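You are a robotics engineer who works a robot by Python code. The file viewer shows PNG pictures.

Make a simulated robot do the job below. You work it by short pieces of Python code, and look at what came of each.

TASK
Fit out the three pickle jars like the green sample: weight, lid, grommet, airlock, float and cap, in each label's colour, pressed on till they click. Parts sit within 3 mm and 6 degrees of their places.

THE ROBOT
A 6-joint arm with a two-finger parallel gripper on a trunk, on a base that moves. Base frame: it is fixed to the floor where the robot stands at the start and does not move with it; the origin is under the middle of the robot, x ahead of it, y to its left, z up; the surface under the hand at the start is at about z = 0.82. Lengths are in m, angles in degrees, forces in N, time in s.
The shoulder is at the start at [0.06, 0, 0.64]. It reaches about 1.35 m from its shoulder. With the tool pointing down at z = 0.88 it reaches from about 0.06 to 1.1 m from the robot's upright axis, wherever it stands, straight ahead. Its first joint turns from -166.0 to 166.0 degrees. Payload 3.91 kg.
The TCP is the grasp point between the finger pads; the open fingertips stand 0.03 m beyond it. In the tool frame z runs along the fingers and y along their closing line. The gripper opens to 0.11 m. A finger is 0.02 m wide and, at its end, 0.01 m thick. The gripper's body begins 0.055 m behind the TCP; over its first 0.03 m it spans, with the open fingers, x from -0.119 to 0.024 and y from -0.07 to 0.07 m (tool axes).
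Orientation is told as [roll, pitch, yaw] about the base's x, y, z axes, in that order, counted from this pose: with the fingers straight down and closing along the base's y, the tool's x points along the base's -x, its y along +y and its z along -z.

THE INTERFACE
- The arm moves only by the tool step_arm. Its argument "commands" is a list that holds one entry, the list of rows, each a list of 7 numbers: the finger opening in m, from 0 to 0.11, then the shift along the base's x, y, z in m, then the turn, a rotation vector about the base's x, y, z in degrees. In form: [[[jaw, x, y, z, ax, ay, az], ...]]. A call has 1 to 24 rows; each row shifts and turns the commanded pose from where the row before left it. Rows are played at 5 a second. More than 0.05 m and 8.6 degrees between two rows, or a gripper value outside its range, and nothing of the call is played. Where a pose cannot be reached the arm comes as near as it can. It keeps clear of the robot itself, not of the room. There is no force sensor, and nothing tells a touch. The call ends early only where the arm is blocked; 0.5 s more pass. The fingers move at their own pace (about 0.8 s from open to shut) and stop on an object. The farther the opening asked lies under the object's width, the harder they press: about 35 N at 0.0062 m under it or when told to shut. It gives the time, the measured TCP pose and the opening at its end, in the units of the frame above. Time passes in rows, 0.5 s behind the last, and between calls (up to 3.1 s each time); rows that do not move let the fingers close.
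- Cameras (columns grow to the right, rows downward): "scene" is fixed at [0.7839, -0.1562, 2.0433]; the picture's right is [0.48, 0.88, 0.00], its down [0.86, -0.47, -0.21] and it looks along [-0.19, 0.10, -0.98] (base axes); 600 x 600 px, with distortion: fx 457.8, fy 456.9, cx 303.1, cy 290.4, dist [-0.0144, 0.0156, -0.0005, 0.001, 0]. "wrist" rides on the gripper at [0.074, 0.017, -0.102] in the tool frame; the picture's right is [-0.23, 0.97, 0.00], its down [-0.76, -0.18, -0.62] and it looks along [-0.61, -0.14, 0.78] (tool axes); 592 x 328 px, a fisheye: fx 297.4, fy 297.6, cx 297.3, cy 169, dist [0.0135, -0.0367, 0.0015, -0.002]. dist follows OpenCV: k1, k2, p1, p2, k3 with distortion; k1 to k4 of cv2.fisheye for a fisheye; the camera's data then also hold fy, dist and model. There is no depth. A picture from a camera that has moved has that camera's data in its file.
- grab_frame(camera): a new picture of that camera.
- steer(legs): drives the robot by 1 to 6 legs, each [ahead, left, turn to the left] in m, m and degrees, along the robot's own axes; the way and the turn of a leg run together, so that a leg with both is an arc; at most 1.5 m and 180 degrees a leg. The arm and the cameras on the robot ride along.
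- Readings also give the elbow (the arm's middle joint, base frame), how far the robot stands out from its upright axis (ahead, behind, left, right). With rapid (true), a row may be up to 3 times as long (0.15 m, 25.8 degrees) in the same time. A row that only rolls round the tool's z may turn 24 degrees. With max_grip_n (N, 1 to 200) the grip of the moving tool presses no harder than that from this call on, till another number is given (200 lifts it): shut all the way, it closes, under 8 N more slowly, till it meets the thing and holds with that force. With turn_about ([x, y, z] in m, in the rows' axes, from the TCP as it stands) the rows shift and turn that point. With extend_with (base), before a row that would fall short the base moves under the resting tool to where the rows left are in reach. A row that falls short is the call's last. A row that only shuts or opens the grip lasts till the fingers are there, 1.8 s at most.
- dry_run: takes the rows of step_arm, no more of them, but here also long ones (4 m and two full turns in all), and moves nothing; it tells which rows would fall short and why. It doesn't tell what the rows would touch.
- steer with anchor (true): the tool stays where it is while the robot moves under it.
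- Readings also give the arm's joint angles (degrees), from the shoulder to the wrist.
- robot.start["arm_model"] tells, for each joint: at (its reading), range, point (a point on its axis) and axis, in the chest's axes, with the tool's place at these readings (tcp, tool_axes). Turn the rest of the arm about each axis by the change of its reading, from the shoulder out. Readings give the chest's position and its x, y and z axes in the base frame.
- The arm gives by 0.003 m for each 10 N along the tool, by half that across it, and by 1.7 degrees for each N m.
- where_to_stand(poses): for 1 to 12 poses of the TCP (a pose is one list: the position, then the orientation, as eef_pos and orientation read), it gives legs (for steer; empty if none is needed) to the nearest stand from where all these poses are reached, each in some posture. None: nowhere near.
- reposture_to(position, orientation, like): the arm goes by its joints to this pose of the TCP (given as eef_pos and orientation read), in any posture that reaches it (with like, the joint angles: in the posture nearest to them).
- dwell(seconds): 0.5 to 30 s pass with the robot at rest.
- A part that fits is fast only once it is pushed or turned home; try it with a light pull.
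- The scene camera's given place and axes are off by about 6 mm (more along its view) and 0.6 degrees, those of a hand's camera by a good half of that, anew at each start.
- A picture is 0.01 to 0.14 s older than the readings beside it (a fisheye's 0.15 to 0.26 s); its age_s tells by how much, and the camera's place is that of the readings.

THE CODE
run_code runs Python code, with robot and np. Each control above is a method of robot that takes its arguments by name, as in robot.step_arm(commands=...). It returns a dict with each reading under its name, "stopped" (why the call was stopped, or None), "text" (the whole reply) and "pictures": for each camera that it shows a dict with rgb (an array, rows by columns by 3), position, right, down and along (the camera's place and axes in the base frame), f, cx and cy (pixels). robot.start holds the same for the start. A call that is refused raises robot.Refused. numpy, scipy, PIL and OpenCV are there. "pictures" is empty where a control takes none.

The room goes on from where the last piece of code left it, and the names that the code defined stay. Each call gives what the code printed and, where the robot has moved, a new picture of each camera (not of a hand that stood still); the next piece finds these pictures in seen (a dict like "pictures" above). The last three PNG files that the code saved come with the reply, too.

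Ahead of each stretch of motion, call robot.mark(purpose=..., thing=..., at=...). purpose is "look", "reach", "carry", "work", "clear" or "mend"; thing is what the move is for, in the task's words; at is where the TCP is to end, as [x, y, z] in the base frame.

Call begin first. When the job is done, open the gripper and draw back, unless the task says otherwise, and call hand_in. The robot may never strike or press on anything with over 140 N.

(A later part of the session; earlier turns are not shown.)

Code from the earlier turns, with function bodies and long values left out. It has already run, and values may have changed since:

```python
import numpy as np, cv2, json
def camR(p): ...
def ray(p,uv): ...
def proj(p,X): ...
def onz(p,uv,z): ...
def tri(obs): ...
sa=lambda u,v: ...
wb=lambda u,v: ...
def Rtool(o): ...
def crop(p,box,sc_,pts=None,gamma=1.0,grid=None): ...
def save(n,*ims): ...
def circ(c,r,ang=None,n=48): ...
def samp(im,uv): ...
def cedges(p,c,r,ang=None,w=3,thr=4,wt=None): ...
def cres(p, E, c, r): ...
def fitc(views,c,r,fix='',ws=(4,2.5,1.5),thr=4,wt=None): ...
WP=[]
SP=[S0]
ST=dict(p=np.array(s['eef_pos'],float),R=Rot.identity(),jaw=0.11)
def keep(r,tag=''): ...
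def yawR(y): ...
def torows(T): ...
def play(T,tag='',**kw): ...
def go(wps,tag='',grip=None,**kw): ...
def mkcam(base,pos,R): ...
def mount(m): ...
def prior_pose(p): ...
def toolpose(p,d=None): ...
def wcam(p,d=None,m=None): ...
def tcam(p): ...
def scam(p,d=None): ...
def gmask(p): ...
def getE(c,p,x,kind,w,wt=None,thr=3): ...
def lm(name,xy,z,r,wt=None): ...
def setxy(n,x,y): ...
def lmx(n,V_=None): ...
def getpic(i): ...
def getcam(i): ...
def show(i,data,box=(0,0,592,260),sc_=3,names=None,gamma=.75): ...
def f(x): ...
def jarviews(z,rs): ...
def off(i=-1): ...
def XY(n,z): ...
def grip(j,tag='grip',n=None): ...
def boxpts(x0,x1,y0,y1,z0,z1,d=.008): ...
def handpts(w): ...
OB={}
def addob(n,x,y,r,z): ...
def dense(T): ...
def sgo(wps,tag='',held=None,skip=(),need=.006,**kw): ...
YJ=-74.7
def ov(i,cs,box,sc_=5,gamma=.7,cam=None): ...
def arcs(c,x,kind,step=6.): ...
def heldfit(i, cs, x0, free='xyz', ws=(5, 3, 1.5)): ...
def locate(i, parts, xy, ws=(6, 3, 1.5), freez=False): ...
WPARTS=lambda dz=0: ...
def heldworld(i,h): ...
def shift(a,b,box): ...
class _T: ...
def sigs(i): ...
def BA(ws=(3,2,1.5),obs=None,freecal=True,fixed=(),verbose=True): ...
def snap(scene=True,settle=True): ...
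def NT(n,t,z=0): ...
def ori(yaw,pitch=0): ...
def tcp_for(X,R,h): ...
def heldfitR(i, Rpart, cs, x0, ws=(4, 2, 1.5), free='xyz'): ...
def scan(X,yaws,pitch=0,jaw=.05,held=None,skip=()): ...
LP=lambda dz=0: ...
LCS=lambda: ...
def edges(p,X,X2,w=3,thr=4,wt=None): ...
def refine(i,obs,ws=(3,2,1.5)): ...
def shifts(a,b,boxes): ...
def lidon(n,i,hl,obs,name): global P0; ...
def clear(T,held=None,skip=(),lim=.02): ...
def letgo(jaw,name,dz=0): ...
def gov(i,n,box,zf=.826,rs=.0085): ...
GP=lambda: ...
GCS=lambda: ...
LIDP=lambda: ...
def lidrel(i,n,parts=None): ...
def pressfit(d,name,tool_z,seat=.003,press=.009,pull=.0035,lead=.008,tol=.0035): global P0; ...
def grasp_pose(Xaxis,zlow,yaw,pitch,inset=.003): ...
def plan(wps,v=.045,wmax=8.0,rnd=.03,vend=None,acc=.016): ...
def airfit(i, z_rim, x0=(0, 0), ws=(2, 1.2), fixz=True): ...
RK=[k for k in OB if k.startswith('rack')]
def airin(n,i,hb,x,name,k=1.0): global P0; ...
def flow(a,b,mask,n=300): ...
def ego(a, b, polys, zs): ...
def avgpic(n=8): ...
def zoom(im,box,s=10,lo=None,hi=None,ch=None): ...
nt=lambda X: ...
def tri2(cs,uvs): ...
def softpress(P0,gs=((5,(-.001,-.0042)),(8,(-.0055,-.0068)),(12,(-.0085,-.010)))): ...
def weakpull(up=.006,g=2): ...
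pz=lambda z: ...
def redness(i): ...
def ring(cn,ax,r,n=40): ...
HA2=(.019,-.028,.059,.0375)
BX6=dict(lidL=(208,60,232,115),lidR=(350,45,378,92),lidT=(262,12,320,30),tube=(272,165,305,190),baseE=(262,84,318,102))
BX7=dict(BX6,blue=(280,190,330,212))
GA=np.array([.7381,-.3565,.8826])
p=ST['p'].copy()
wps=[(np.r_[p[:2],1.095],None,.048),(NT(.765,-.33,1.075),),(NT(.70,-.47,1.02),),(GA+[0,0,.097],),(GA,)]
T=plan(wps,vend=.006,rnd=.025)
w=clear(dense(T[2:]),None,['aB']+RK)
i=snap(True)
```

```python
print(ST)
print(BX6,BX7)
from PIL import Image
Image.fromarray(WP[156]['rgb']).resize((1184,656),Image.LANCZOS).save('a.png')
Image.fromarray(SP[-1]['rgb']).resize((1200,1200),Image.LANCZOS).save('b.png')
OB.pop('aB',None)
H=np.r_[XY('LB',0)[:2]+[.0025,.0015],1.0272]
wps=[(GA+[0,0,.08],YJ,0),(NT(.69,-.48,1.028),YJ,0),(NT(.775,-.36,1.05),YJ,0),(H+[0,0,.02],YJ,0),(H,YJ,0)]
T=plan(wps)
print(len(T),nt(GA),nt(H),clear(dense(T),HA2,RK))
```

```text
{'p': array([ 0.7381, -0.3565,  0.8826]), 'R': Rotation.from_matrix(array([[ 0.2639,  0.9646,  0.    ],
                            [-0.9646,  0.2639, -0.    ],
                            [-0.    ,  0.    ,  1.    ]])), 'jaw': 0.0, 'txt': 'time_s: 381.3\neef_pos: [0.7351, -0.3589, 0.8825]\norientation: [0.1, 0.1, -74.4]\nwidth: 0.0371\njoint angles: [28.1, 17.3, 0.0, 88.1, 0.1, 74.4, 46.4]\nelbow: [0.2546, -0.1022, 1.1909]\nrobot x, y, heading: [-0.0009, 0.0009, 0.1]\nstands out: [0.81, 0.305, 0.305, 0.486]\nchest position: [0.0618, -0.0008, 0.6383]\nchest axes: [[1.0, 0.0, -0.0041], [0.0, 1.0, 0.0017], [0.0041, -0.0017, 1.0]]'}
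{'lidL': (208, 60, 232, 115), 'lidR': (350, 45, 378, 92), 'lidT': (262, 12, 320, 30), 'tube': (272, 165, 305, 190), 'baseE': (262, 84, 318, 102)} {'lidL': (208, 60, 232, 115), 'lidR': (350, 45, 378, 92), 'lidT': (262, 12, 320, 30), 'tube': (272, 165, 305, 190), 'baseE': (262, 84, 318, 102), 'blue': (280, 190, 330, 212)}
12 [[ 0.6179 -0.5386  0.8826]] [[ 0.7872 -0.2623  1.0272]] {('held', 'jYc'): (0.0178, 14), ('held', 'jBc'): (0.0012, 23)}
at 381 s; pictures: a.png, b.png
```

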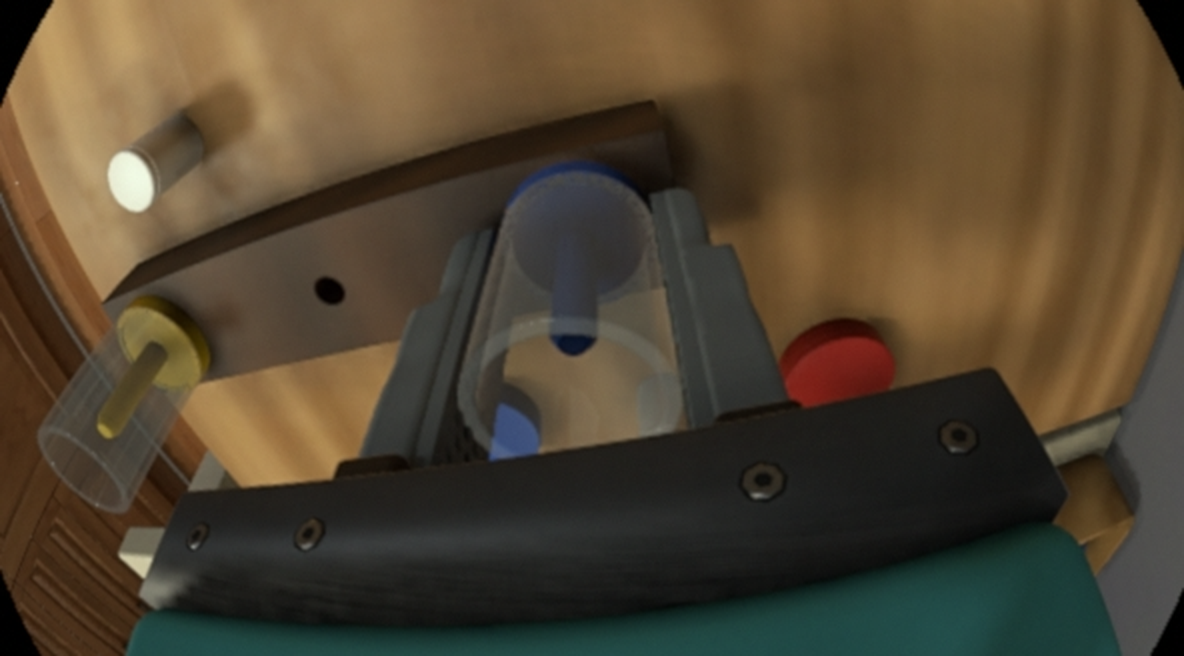

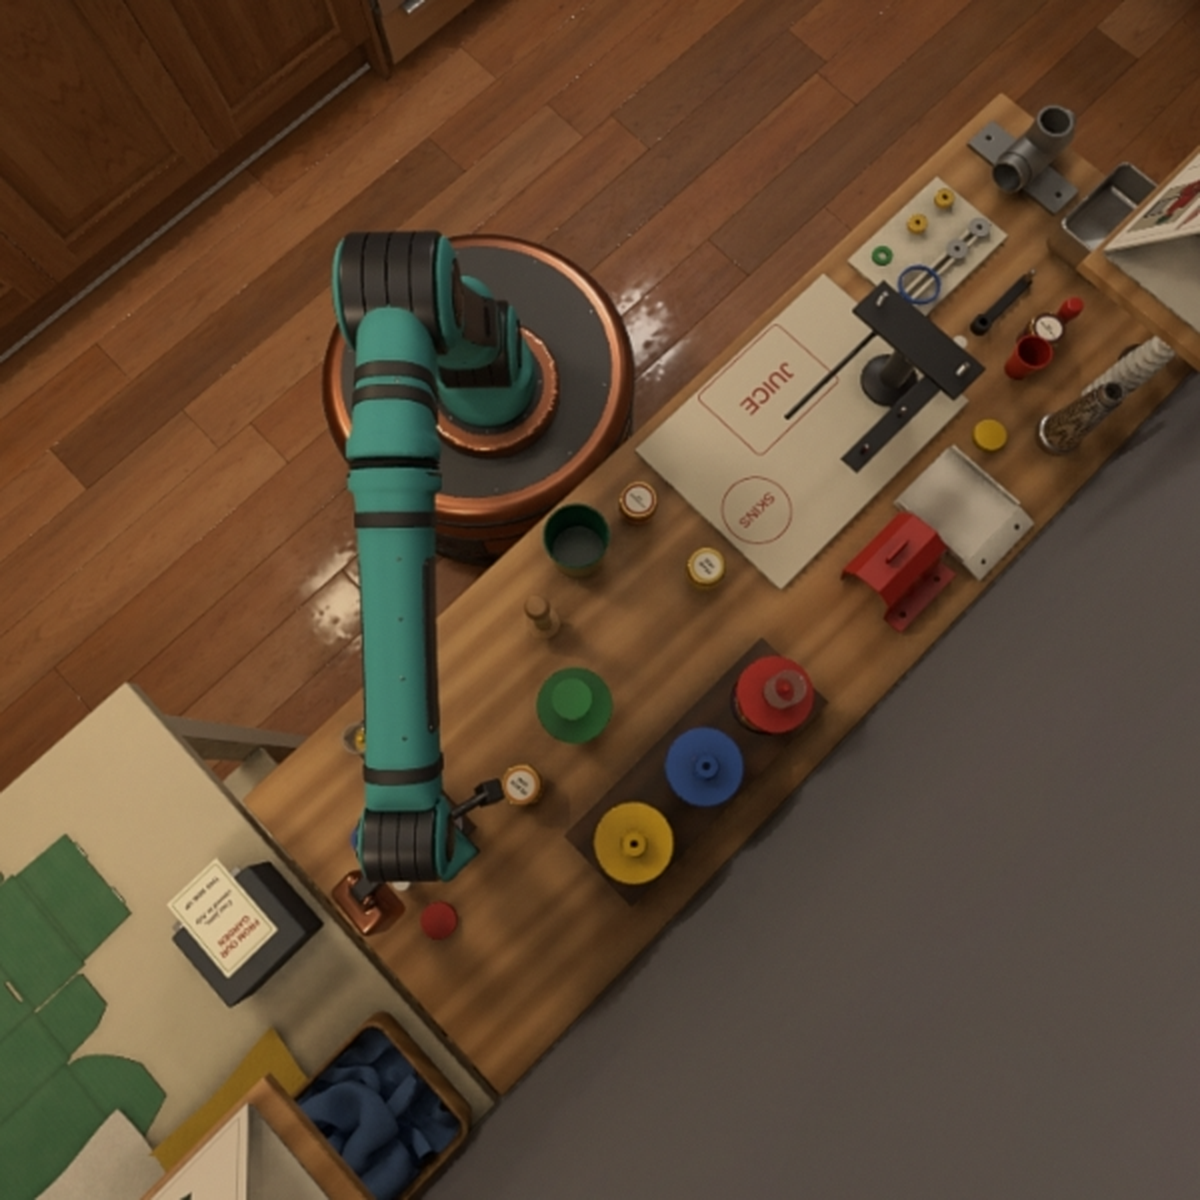

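```python
wps=[(GA+[0,0,.08],YJ,0),(NT(.69,-.48,1.028),YJ,0),(NT(.772,-.38,1.055),YJ,0),(H+[0,0,.022],YJ,0),(H,YJ,0)]
T=plan(wps,vend=.004)
print(len(T),clear(dense(T),HA2,RK))
robot.mark(purpose='carry',thing='blue airlock',at=H.tolist())
play(T,'carry aB')
i=snap()
print(lidrel(i,'B',LIDP()[:3]))
a=airfit(i,-.0268);print(a[0],a[1],a[3])
save('a.png',crop(WP[i],(180,0,420,240),5,grid=20,gamma=.7))
```

```text
14 {('held', 'jBc'): (0.0012, 27)}
[156] carry aB t=384.9 rows=14 pos=[ 0.8265 -0.0465  1.0282] dev_mm=[-2.  -1.2  1. ] ori=[  0.1   0.1 -74.4] w=0.0371 j=[3.5, 16.7, 0.0, 73.8, 0.1, 89.4, 71.0] 
pic 157 s42 tool=[ 0.8259 -0.0478  1.0278] dev_mm=[-2.6 -2.5  0.6] rot=[ 0.11 -0.01  0.21] w=0.0371
(array([ 0.8259, -0.0491,  0.9476]), array([-0.0014, -0.0004,  0.0802]), 0.2)
[ 0.0009  0.0001 -0.0268] [-0.0008 -0.0005  0.0364] 0.15
at 385 s; pictures: scene, wrist, a.png
```

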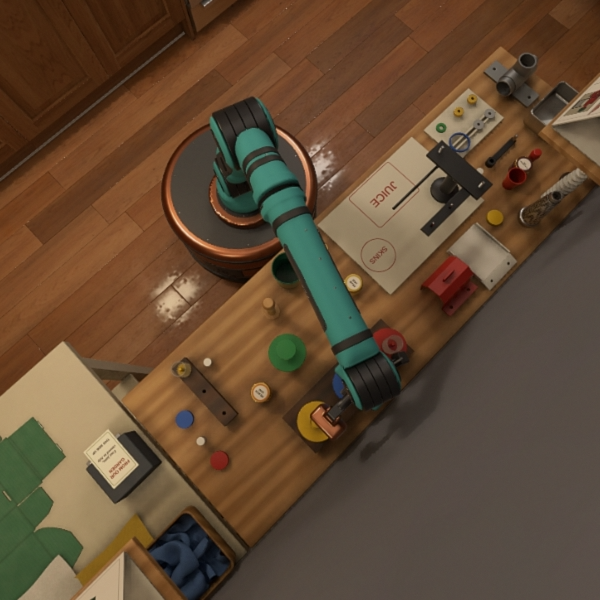

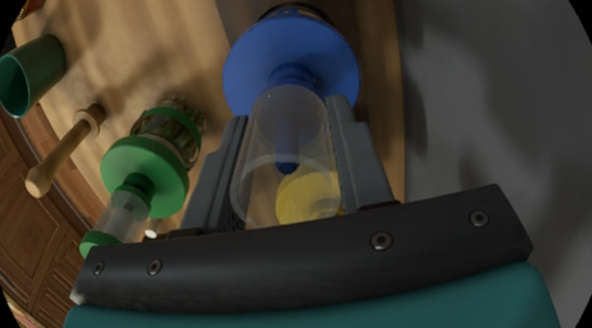

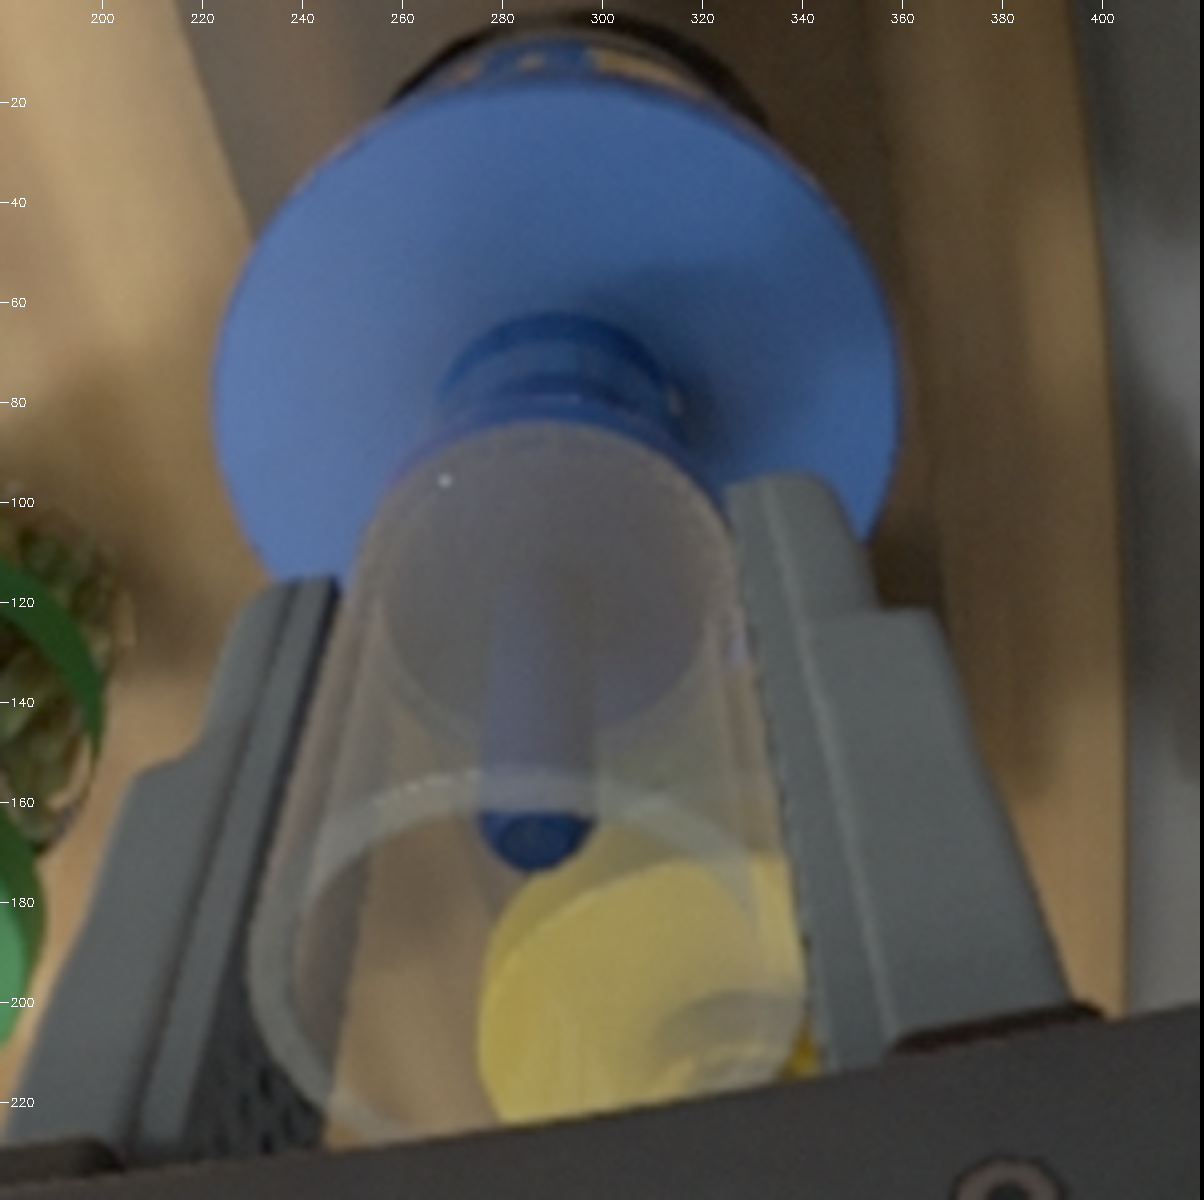

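```python
for k in range(141,158):
    e=WP[k]['e'];print(k,e['tag'],e['t'],np.round(e['cp'],4),e['w'])
for k in (144,145,146,147,148):
    try:
        a=airfit(k,-.0268);print(k,a[0],a[1],a[3], lidrel(k,'R',LIDP()[:3])[1] if k>144 else '')
    except Exception as ex: print(k,ex)
save('a.png',crop(WP[144],(225,60,355,230),5,grid=10,gamma=.7),crop(WP[156],(225,60,355,230),5,grid=10,gamma=.7))
save('b.png',crop(WP[145],(225,40,355,230),5,grid=10,gamma=.7),crop(WP[157],(225,40,355,230),5,grid=10,gamma=.7))
```

```text
141 rest 346.7 [0.7961 0.0688 0.989 ] 0.0223
142 rest 347.8 [0.796  0.069  0.9819] 0.0223
143 rest 350.3 [0.796  0.069  0.9924] 0.0236
144 rest 356.2 [ 0.6654 -0.376   0.8826] 0.0373
145 rest 360.5 [0.7962 0.0695 1.0272] 0.0373
146 rest 362.8 [0.7959 0.069  1.0045] 0.0373
147 rest 364.0 [0.7961 0.0693 0.998 ] 0.0373
148 rest 364.9 [0.7961 0.0693 0.996 ] 0.0374
149 rest 366.3 [0.7961 0.0693 0.9936] 0.0375
150 rest 367.4 [0.7961 0.0693 0.991 ] 0.037
151 rest 369.4 [0.7961 0.0693 0.9975] 0.045
152 rest 371.7 [0.7961 0.0693 0.9975] 0.0371
153 rest 372.9 [0.7961 0.0693 0.9988] 0.0371
154 rest 373.7 [0.7961 0.0693 0.9996] 0.0371
155 rest 375.0 [0.7961 0.0693 0.9996] 0.0453
156 rest 381.3 [ 0.7381 -0.3565  0.8826] 0.0371
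157 rest 385.4 [ 0.8285 -0.0453  1.0272] 0.0371
144 [-0.     -0.0005 -0.0268] [ 0.0001 -0.0003  0.0364] 0.31 
145 [-0.0004 -0.0005 -0.0268] [0.0001 0.     0.0364] 0.2 [ 0.0003 -0.0003  0.08  ]
146 [-0.0007 -0.0005 -0.0268] [0.0001 0.0001 0.0364] 0.27 [0.001  0.0005 0.0581]
147 [-0.0006 -0.0003 -0.0268] [0.0002 0.0001 0.0364] 0.19 [0.0006 0.0003 0.0545]
148 [-0.0011 -0.0003 -0.0268] [ 0.0001 -0.      0.0364] 0.13 [0.0007 0.0002 0.0538]
at 385 s; pictures: a.png, b.png
```

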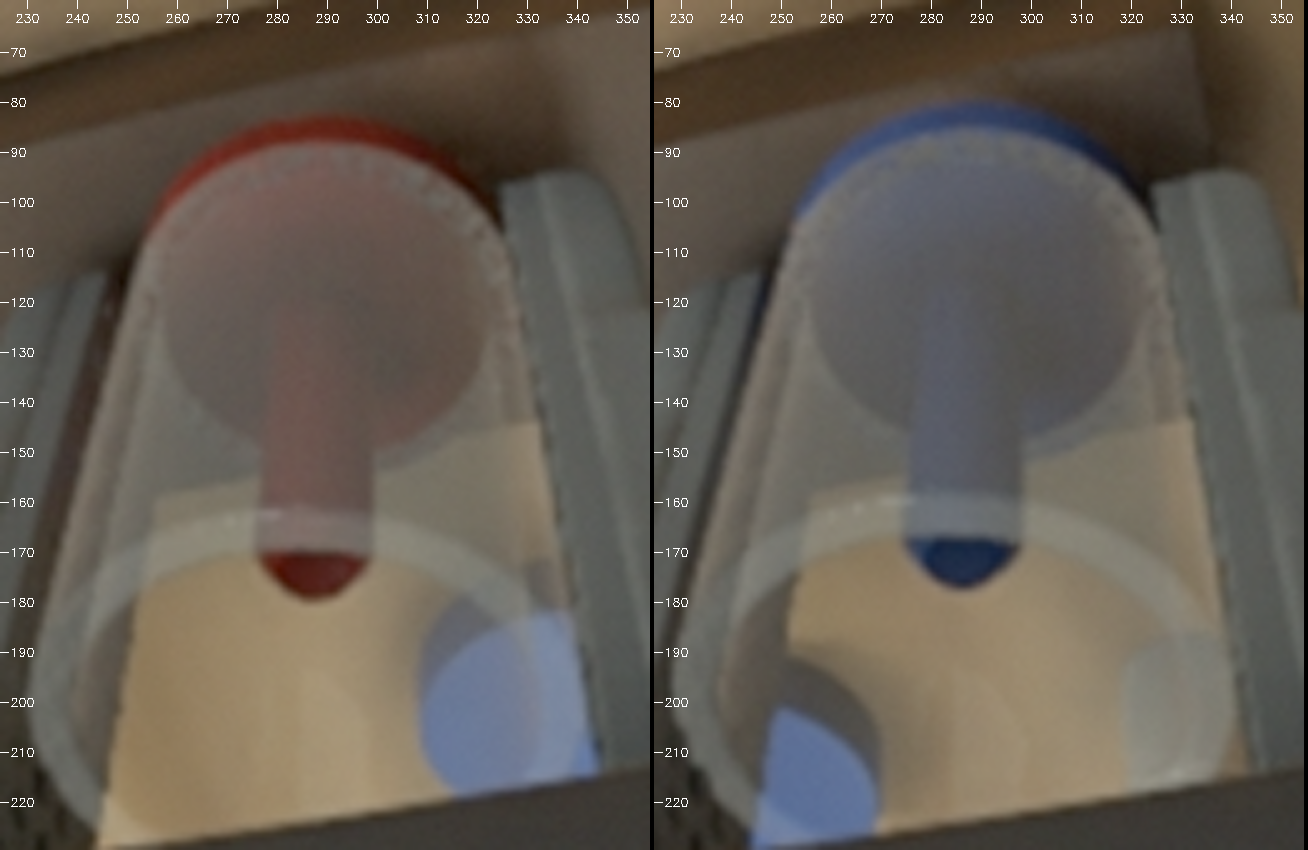

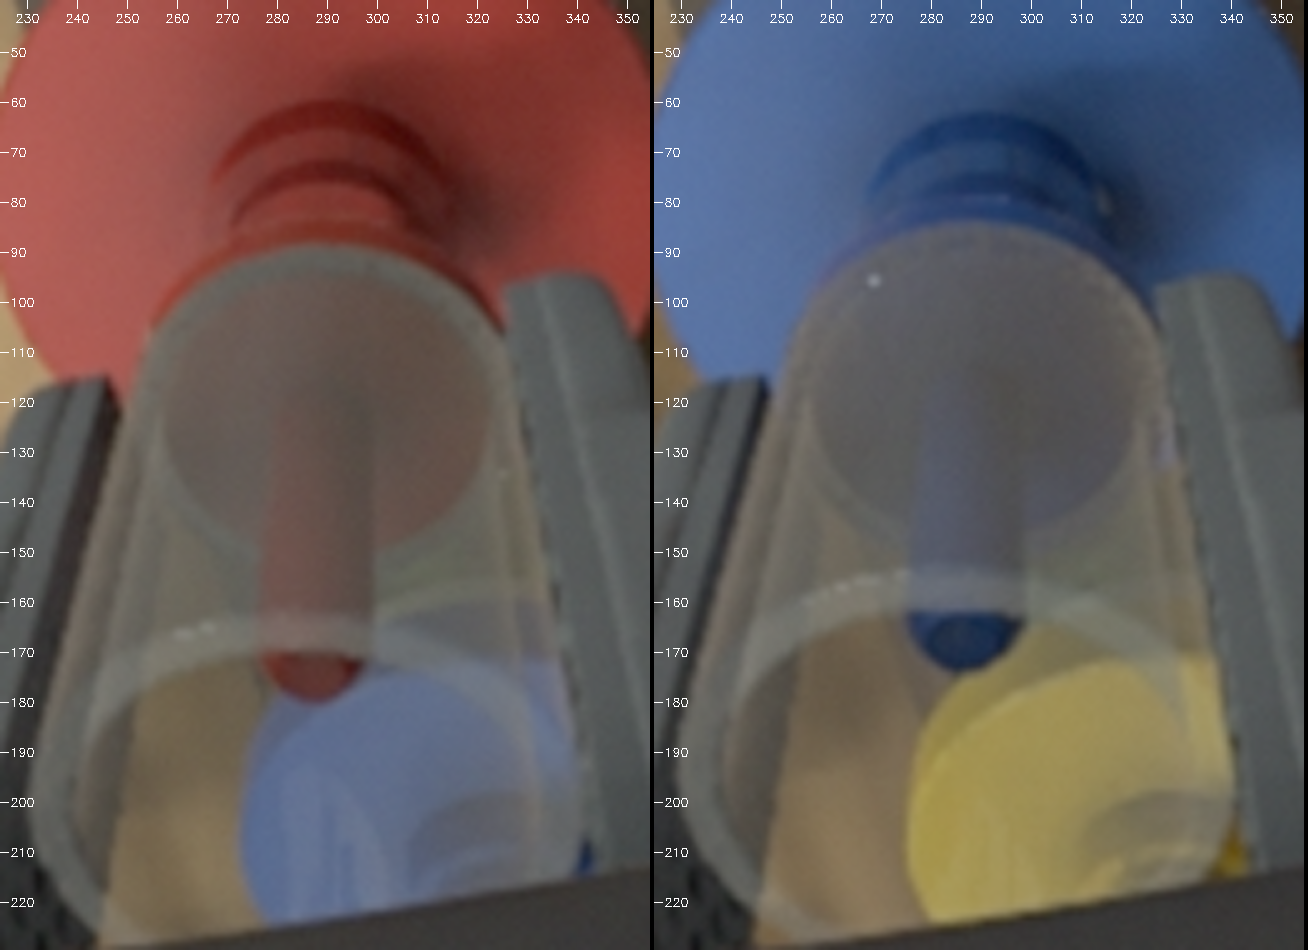

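```python
for k,x0 in ((144,(0,0)),(145,(0,0)),(156,(.0012,0)),(157,(.002,0))):
    for z0 in (-.0268,-.0245):
        a=airfit(k,z0,x0=x0,ws=(2.5,1.5,1.2),fixz=False);print(k,z0,a[0],a[1],a[3],[len(E) for E in a[2]])
a=airfit(157,-.0255,x0=(.002,0),ws=(2.5,1.5,1.2),fixz=False)
save('a.png',crop(WP[157],(220,60,355,235),7,pts=[E for E in a[2] if len(E)],grid=10,gamma=.7))
print(a[2][0][:3])
```

```text
144 -0.0268 [ 0.0048  0.0004 -0.0332] [0.0022 0.0008 0.03  ] 0.31 [17, 0, 30, 25]
144 -0.0245 [ 0.0052  0.0001 -0.03  ] [0.0009 0.0003 0.0331] 0.14 [14, 0, 30, 25]
145 -0.0268 [ 0.0034  0.0002 -0.0316] [0.0016 0.0007 0.0315] 0.19 [16, 0, 30, 18]
145 -0.0245 [ 0.0058  0.0001 -0.0312] [0.0011 0.0006 0.032 ] 0.22 [14, 0, 31, 25]
156 -0.0268 [ 0.0059  0.0003 -0.033 ] [0.0036 0.0006 0.0302] 0.27 [15, 0, 30, 25]
156 -0.0245 [ 0.0075  0.0014 -0.0319] [0.003  0.0004 0.0313] 0.11 [13, 0, 30, 24]
157 -0.0268 [ 0.003  -0.0002 -0.0269] [0.0021 0.0001 0.0363] 0.23 [20, 0, 29, 20]
157 -0.0245 [ 0.003  -0.0002 -0.027 ] [0.0021 0.0001 0.0362] 0.23 [19, 0, 30, 20]
[[270.4293 161.8808]
 [275.9477 161.682 ]
 [287.0208 161.942 ]]
at 385 s; pictures: a.png
```

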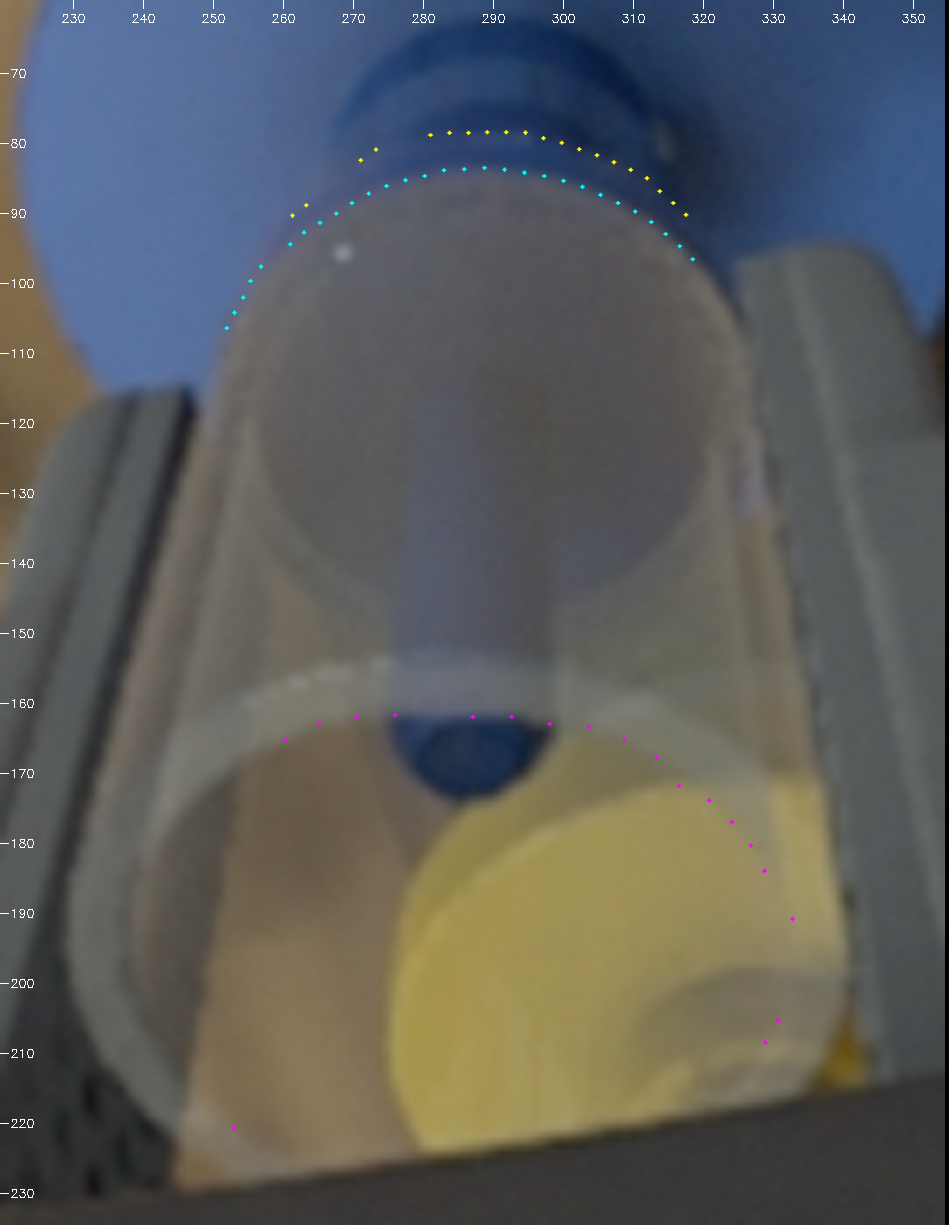

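```python
RJ=ST['R']
P0=np.array([.8291,-.0487,1.0015])
robot.mark(purpose='carry',thing='blue airlock',at=P0.tolist())
play([(P0+[0,0,dz],RJ,0.) for dz in (.0257,.0252,.023,.0205)],'enter aB')
i=snap(scene=False)
X,rel,q=lidrel(i,'B',LIDP()[:3]);print(X,rel,q,'load',(rel[2]-ST['p'][2]+.9461)/.0003)
a=airfit(i,-.0268,x0=(.0025,0));print(a[0],a[1],a[3])
shifts(157,i,BX7)
save('a.png',crop(WP[i],(200,0,390,230),5,grid=10,gamma=.7))
```

```text
[157] enter aB t=386.7 rows=4 pos=[ 0.8262 -0.0515  1.0214] dev_mm=[-2.9 -2.8 -0.6] ori=[  0.1   0.1 -74.4] w=0.0371 j=[3.8, 16.7, 0.0, 74.4, 0.1, 88.8, 70.7] 
pic 158 s42 tool=[ 0.8266 -0.0511  1.0216] dev_mm=[-2.5 -2.4 -0.4] rot=[ 0.13 -0.    0.2 ] w=0.0371
[ 0.8258 -0.0493  0.9468] [ 0.0018 -0.0003  0.0748] 0.25 load -3.6748956412531917
[ 0.0028 -0.0002 -0.0268] [0.0021 0.0001 0.0364] 0.22
157 158 [('lidL', array([-1.94, -0.86])), ('lidR', array([1.33, 0.33])), ('lidT', array([-0.36, -3.34])), ('tube', array([0.11, 0.27])), ('baseE', array([-0.05,  0.27])), ('blue', array([-0.1 ,  2.08]))]
at 387 s; pictures: scene, wrist, a.png
```

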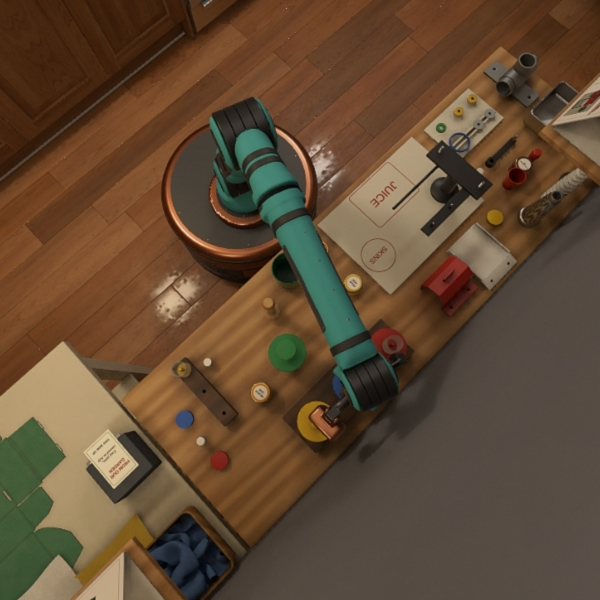

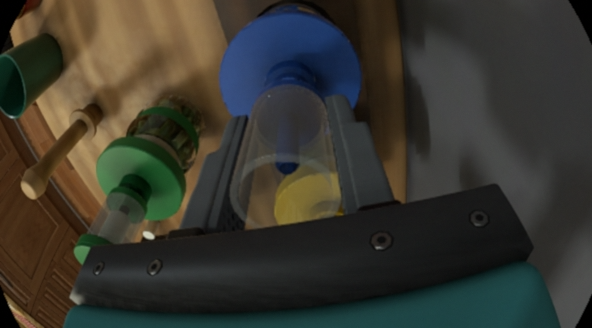

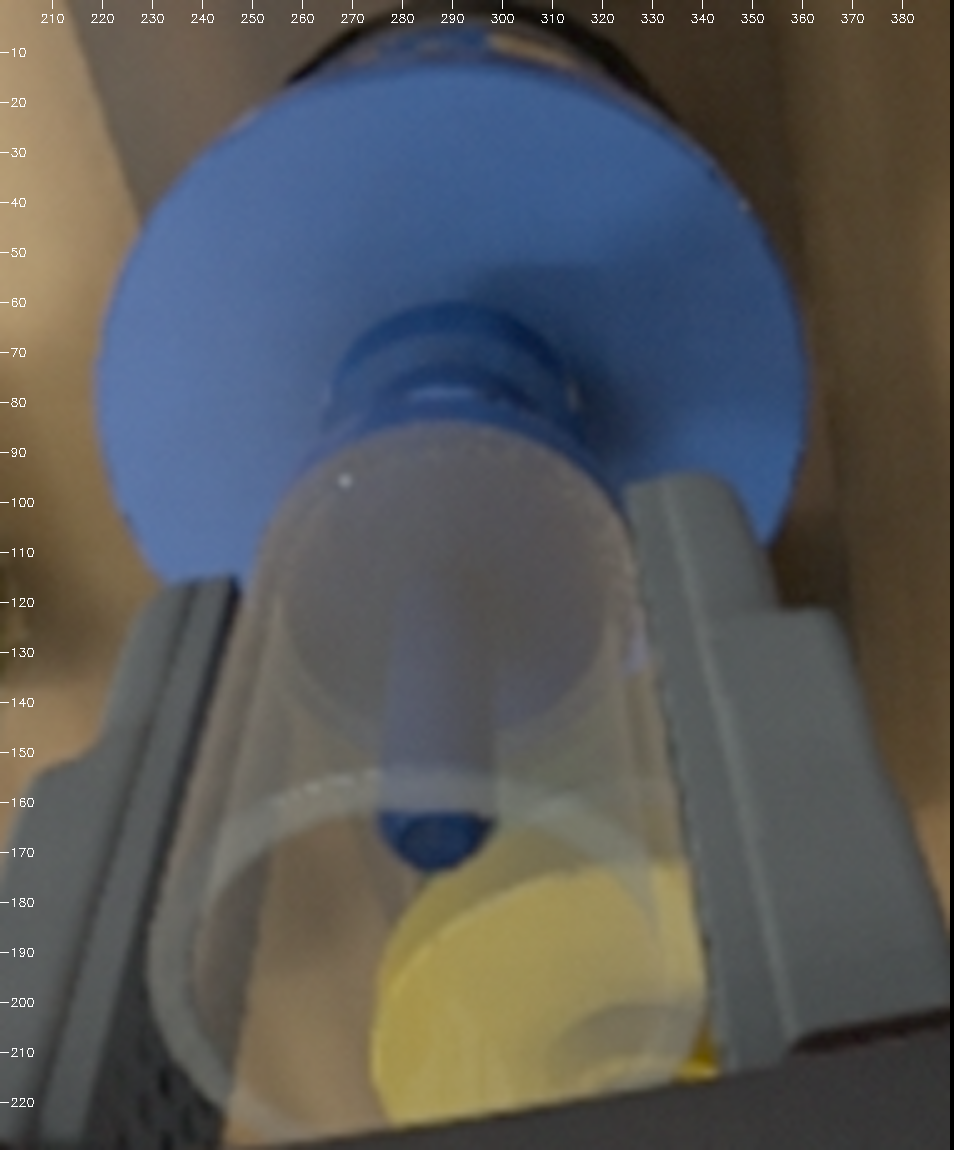

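```python
P0=np.array([.8289,-.0490,1.0015])
play([(P0+[0,0,dz],RJ,0.) for dz in (.017,.012,.007,.0035)],'enter aB',max_grip_n=4)
i=snap(scene=False)
X,rel,q=lidrel(i,'B',LIDP()[:3]);print(X,rel,q,'load',(rel[2]-ST['p'][2]+.9461)/.0003)
a=airfit(i,-.0268,x0=(.0025,0));print(a[0],a[1],a[3])
shifts(158,i,BX7)
save('a.png',crop(WP[146],(200,0,390,230),4,grid=10,gamma=.7),crop(WP[i],(200,0,390,230),4,grid=10,gamma=.7))
```

```text
[158] enter aB t=388.5 rows=4 pos=[ 0.8256 -0.0515  1.0041] dev_mm=[-3.3 -2.5 -0.9] ori=[  0.    0.1 -74.4] w=0.0377 j=[3.9, 16.6, 0.0, 76.3, 0.1, 87.0, 70.6] 
pic 159 s42 tool=[ 0.8257 -0.0514  1.0044] dev_mm=[-3.2 -2.4 -0.6] rot=[0.21 0.11 0.24] w=0.0377
[ 0.825  -0.049   0.9462] [0.0023 0.     0.0582] 0.29 load -2.3406037667080457
[ 0.0025 -0.0001 -0.0268] [0.0021 0.0001 0.0364] 0.2
158 159 [('lidL', array([-5.97,  6.19])), ('lidR', array([3.62, 2.69])), ('lidT', array([-1.28,  3.45])), ('tube', array([0.83, 0.26])), ('baseE', array([0.31, 0.26])), ('blue', None)]
at 389 s; pictures: scene, wrist, a.png
```

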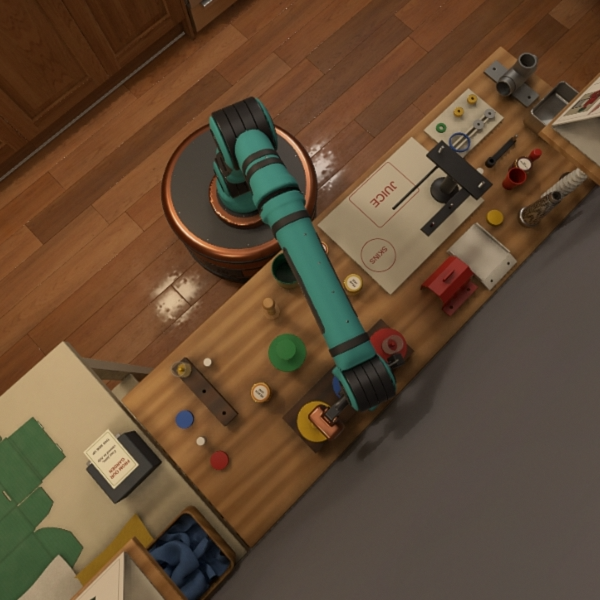

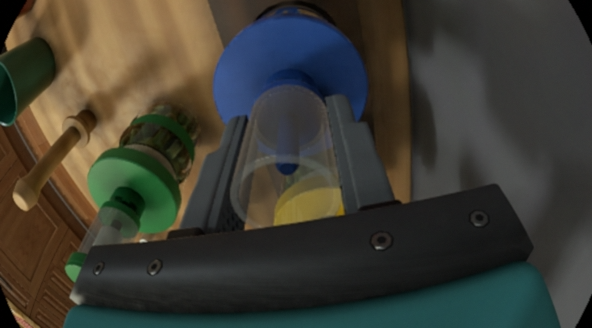

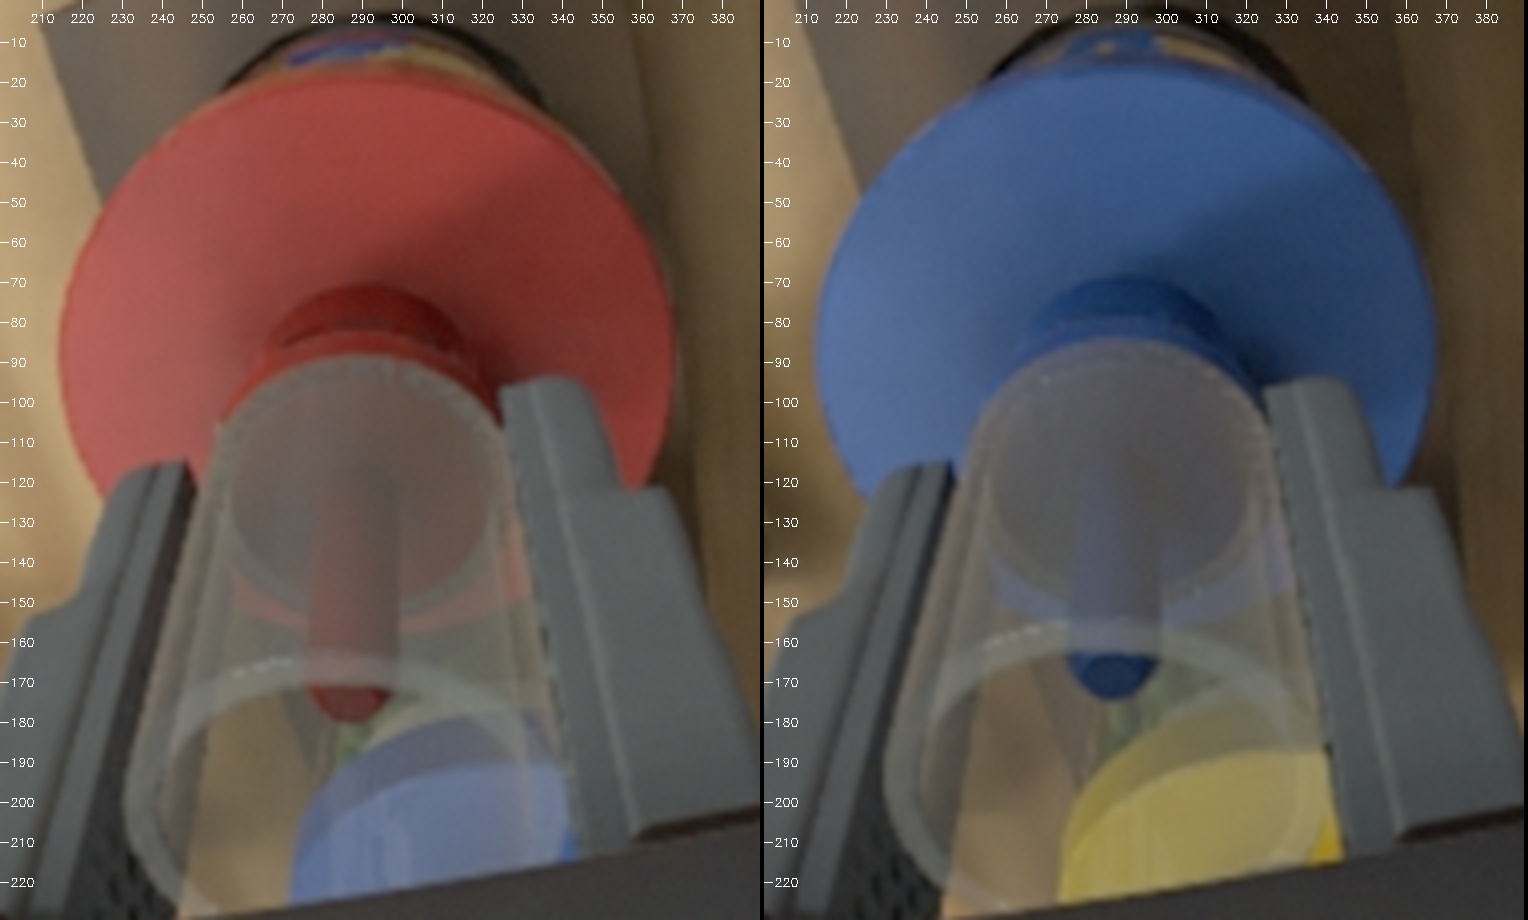

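```python
P0=np.array([.8289,-.0492,1.001])
robot.mark(purpose='work',thing='blue airlock',at=(P0+[0,0,-.01]).tolist())
def ramp(P0,steps,n,x0):
    out=[]
    for G,dzs in steps:
        play([(P0+[0,0,dz],RJ,0.) for dz in dzs],'press',max_grip_n=G)
        i=snap(scene=False,settle=False)
        X,rel,q=lidrel(i,n,LIDP()[:3]);a=airfit(i,-.0268,x0=x0)
        print('   rel',rel,q,'load',round((rel[2]-ST['p'][2]+.9464)/.0003,1),'air',a[0],a[1],a[3]);out.append(i)
    return out
ii=ramp(P0,[(4,(.001,-.001,-.003)),(6.5,(-.004,-.005))],'B',(.0022,0))
shifts(159,ii[0],BX6);shifts(ii[0],ii[1],BX6)
save('a.png',crop(WP[148],(200,0,390,230),4,grid=10,gamma=.7),crop(WP[ii[-1]],(200,0,390,230),4,grid=10,gamma=.7))
```

```text
[159] press t=389.8 rows=3 pos=[ 0.8259 -0.0503  1.0014] dev_mm=[-3.  -1.1  3.4] ori=[  0.1   0.1 -74.4] w=0.0377 j=[3.8, 16.6, 0.0, 76.6, 0.1, 86.5, 70.7] 
pic 160 s42 tool=[ 0.8259 -0.0506  1.0015] dev_mm=[-3.  -1.4  3.5] rot=[ 0.17 -0.07  0.25] w=0.0377
   rel [0.0021 0.0001 0.0551] 0.21 load 11.6 air [ 0.0022 -0.0001 -0.0268] [0.0022 0.0001 0.0364] 0.18
[160] press t=390.6 rows=2 pos=[ 0.8255 -0.0511  0.9999] dev_mm=[-3.4 -1.9  3.9] ori=[  0.1   0.1 -74.5] w=0.0377 j=[3.8, 16.6, 0.0, 76.8, 0.1, 86.4, 70.8] 
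pic 161 s42 tool=[ 0.8252 -0.0507  0.9995] dev_mm=[-3.7 -1.5  3.5] rot=[ 0.16 -0.04  0.13] w=0.0377
   rel [0.0021 0.0001 0.0534] 0.24 load 12.8 air [ 0.0008 -0.0003 -0.0268] [ 0.0017 -0.0001  0.0364] 0.2
159 160 [('lidL', array([-1.06,  1.68])), ('lidR', array([0.98, 2.44])), ('lidT', array([-0.26,  0.94])), ('tube', array([0.27, 0.75])), ('baseE', array([0.28, 0.32]))]
160 161 [('lidL', array([-0.62,  0.34])), ('lidR', array([0.49, 0.17])), ('lidT', array([-0.14,  0.45])), ('tube', array([-0.38,  2.66])), ('baseE', array([-0.08,  1.31]))]
at 391 s; pictures: scene, wrist, a.png
```

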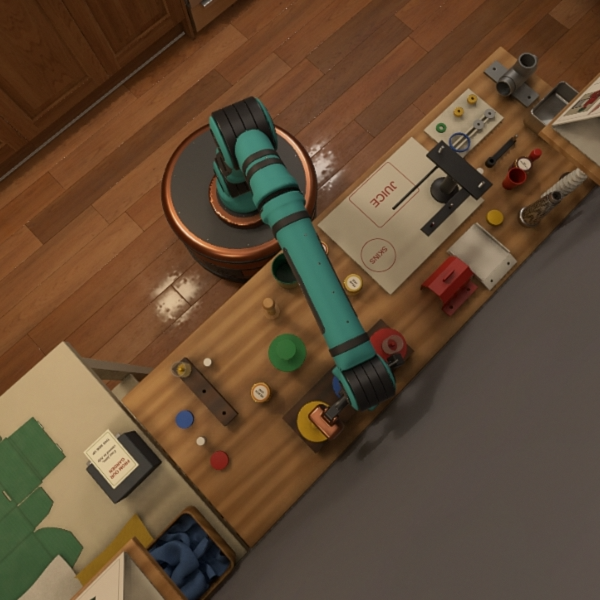

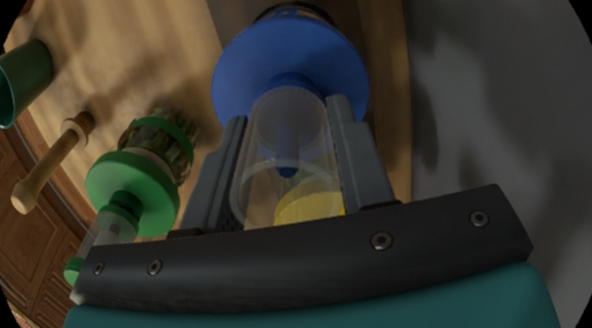

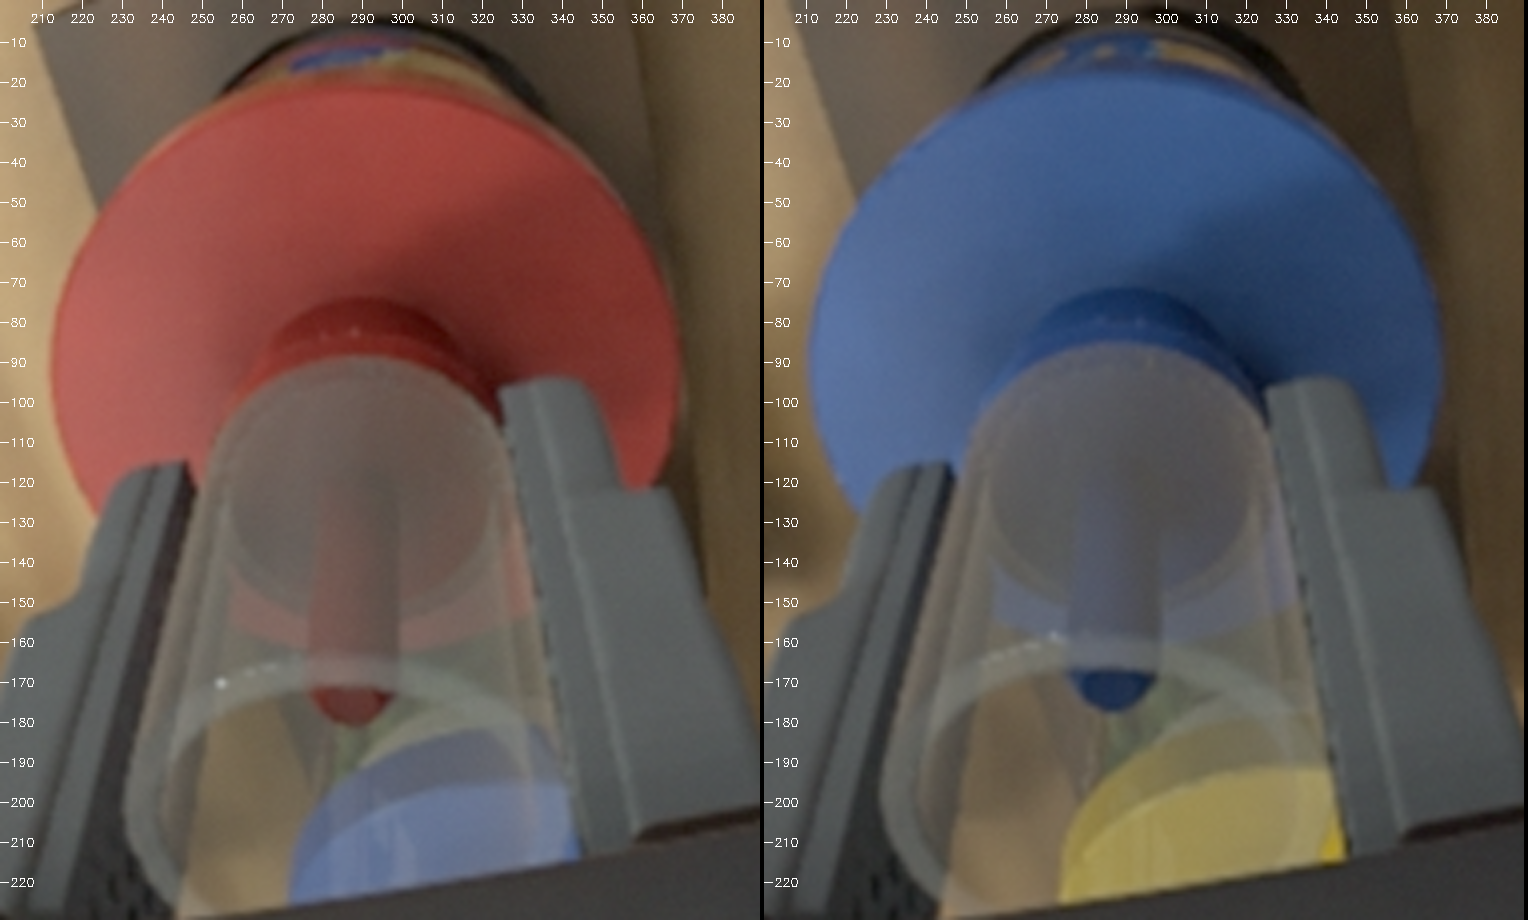

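```python
for k in (149,150):print(k,lidrel(k,'R',LIDP()[:3])[1])
jj=ramp(P0,[(9,(-.0062,-.0074)),(12,(-.0087,-.010))],'B',(.001,0))
shifts(ii[1],jj[0],BX6);shifts(jj[0],jj[1],BX6)
save('a.png',crop(WP[150],(200,0,390,230),4,grid=10,gamma=.7),crop(WP[jj[-1]],(200,0,390,230),4,grid=10,gamma=.7))
```

```text
149 [0.0007 0.0001 0.0509]
150 [0.0007 0.     0.0503]
[161] press t=391.1 rows=2 pos=[ 0.8255 -0.0503  0.9988] dev_mm=[-3.4 -1.1  5.2] ori=[  0.1   0.  -74.5] w=0.037 j=[3.8, 16.6, 0.0, 76.9, 0.0, 86.2, 70.8] 
pic 162 s42 tool=[ 0.8252 -0.0503  0.9987] dev_mm=[-3.7 -1.1  5.1] rot=[ 0.1  -0.08  0.13] w=0.037
   rel [0.0021 0.0001 0.0522] 0.39 load 16.7 air [ 0.0002 -0.0003 -0.0268] [ 0.0012 -0.0003  0.0364] 0.19
[162] press t=391.6 rows=2 pos=[ 0.8254 -0.0503  0.9985] dev_mm=[-3.5 -1.1  7.5] ori=[  0.2  -0.1 -74.7] w=0.037 j=[3.8, 16.6, 0.0, 77.0, 0.0, 86.0, 70.8] 
pic 163 s42 tool=[ 0.8253 -0.0503  0.9984] dev_mm=[-3.6 -1.1  7.4] rot=[ 0.03 -0.19 -0.04] w=0.037
   rel [ 0.0019 -0.0001  0.0527] 0.38 load 26.8 air [-0.0006 -0.0002 -0.0268] [ 0.0012 -0.0003  0.0364] 0.26
161 162 [('lidL', array([-0.37,  0.73])), ('lidR', array([-0.07, -0.32])), ('lidT', array([-0.03,  0.39])), ('tube', array([-0.3 ,  2.81])), ('baseE', array([-0.02,  1.08]))]
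162 163 [('lidL', array([ 0.1 , -0.14])), ('lidR', array([-0.19,  0.21])), ('lidT', array([-0.15,  0.15])), ('tube', array([-0.04,  0.35])), ('baseE', array([0.11, 0.19]))]
at 392 s; pictures: scene, wrist, a.png
```

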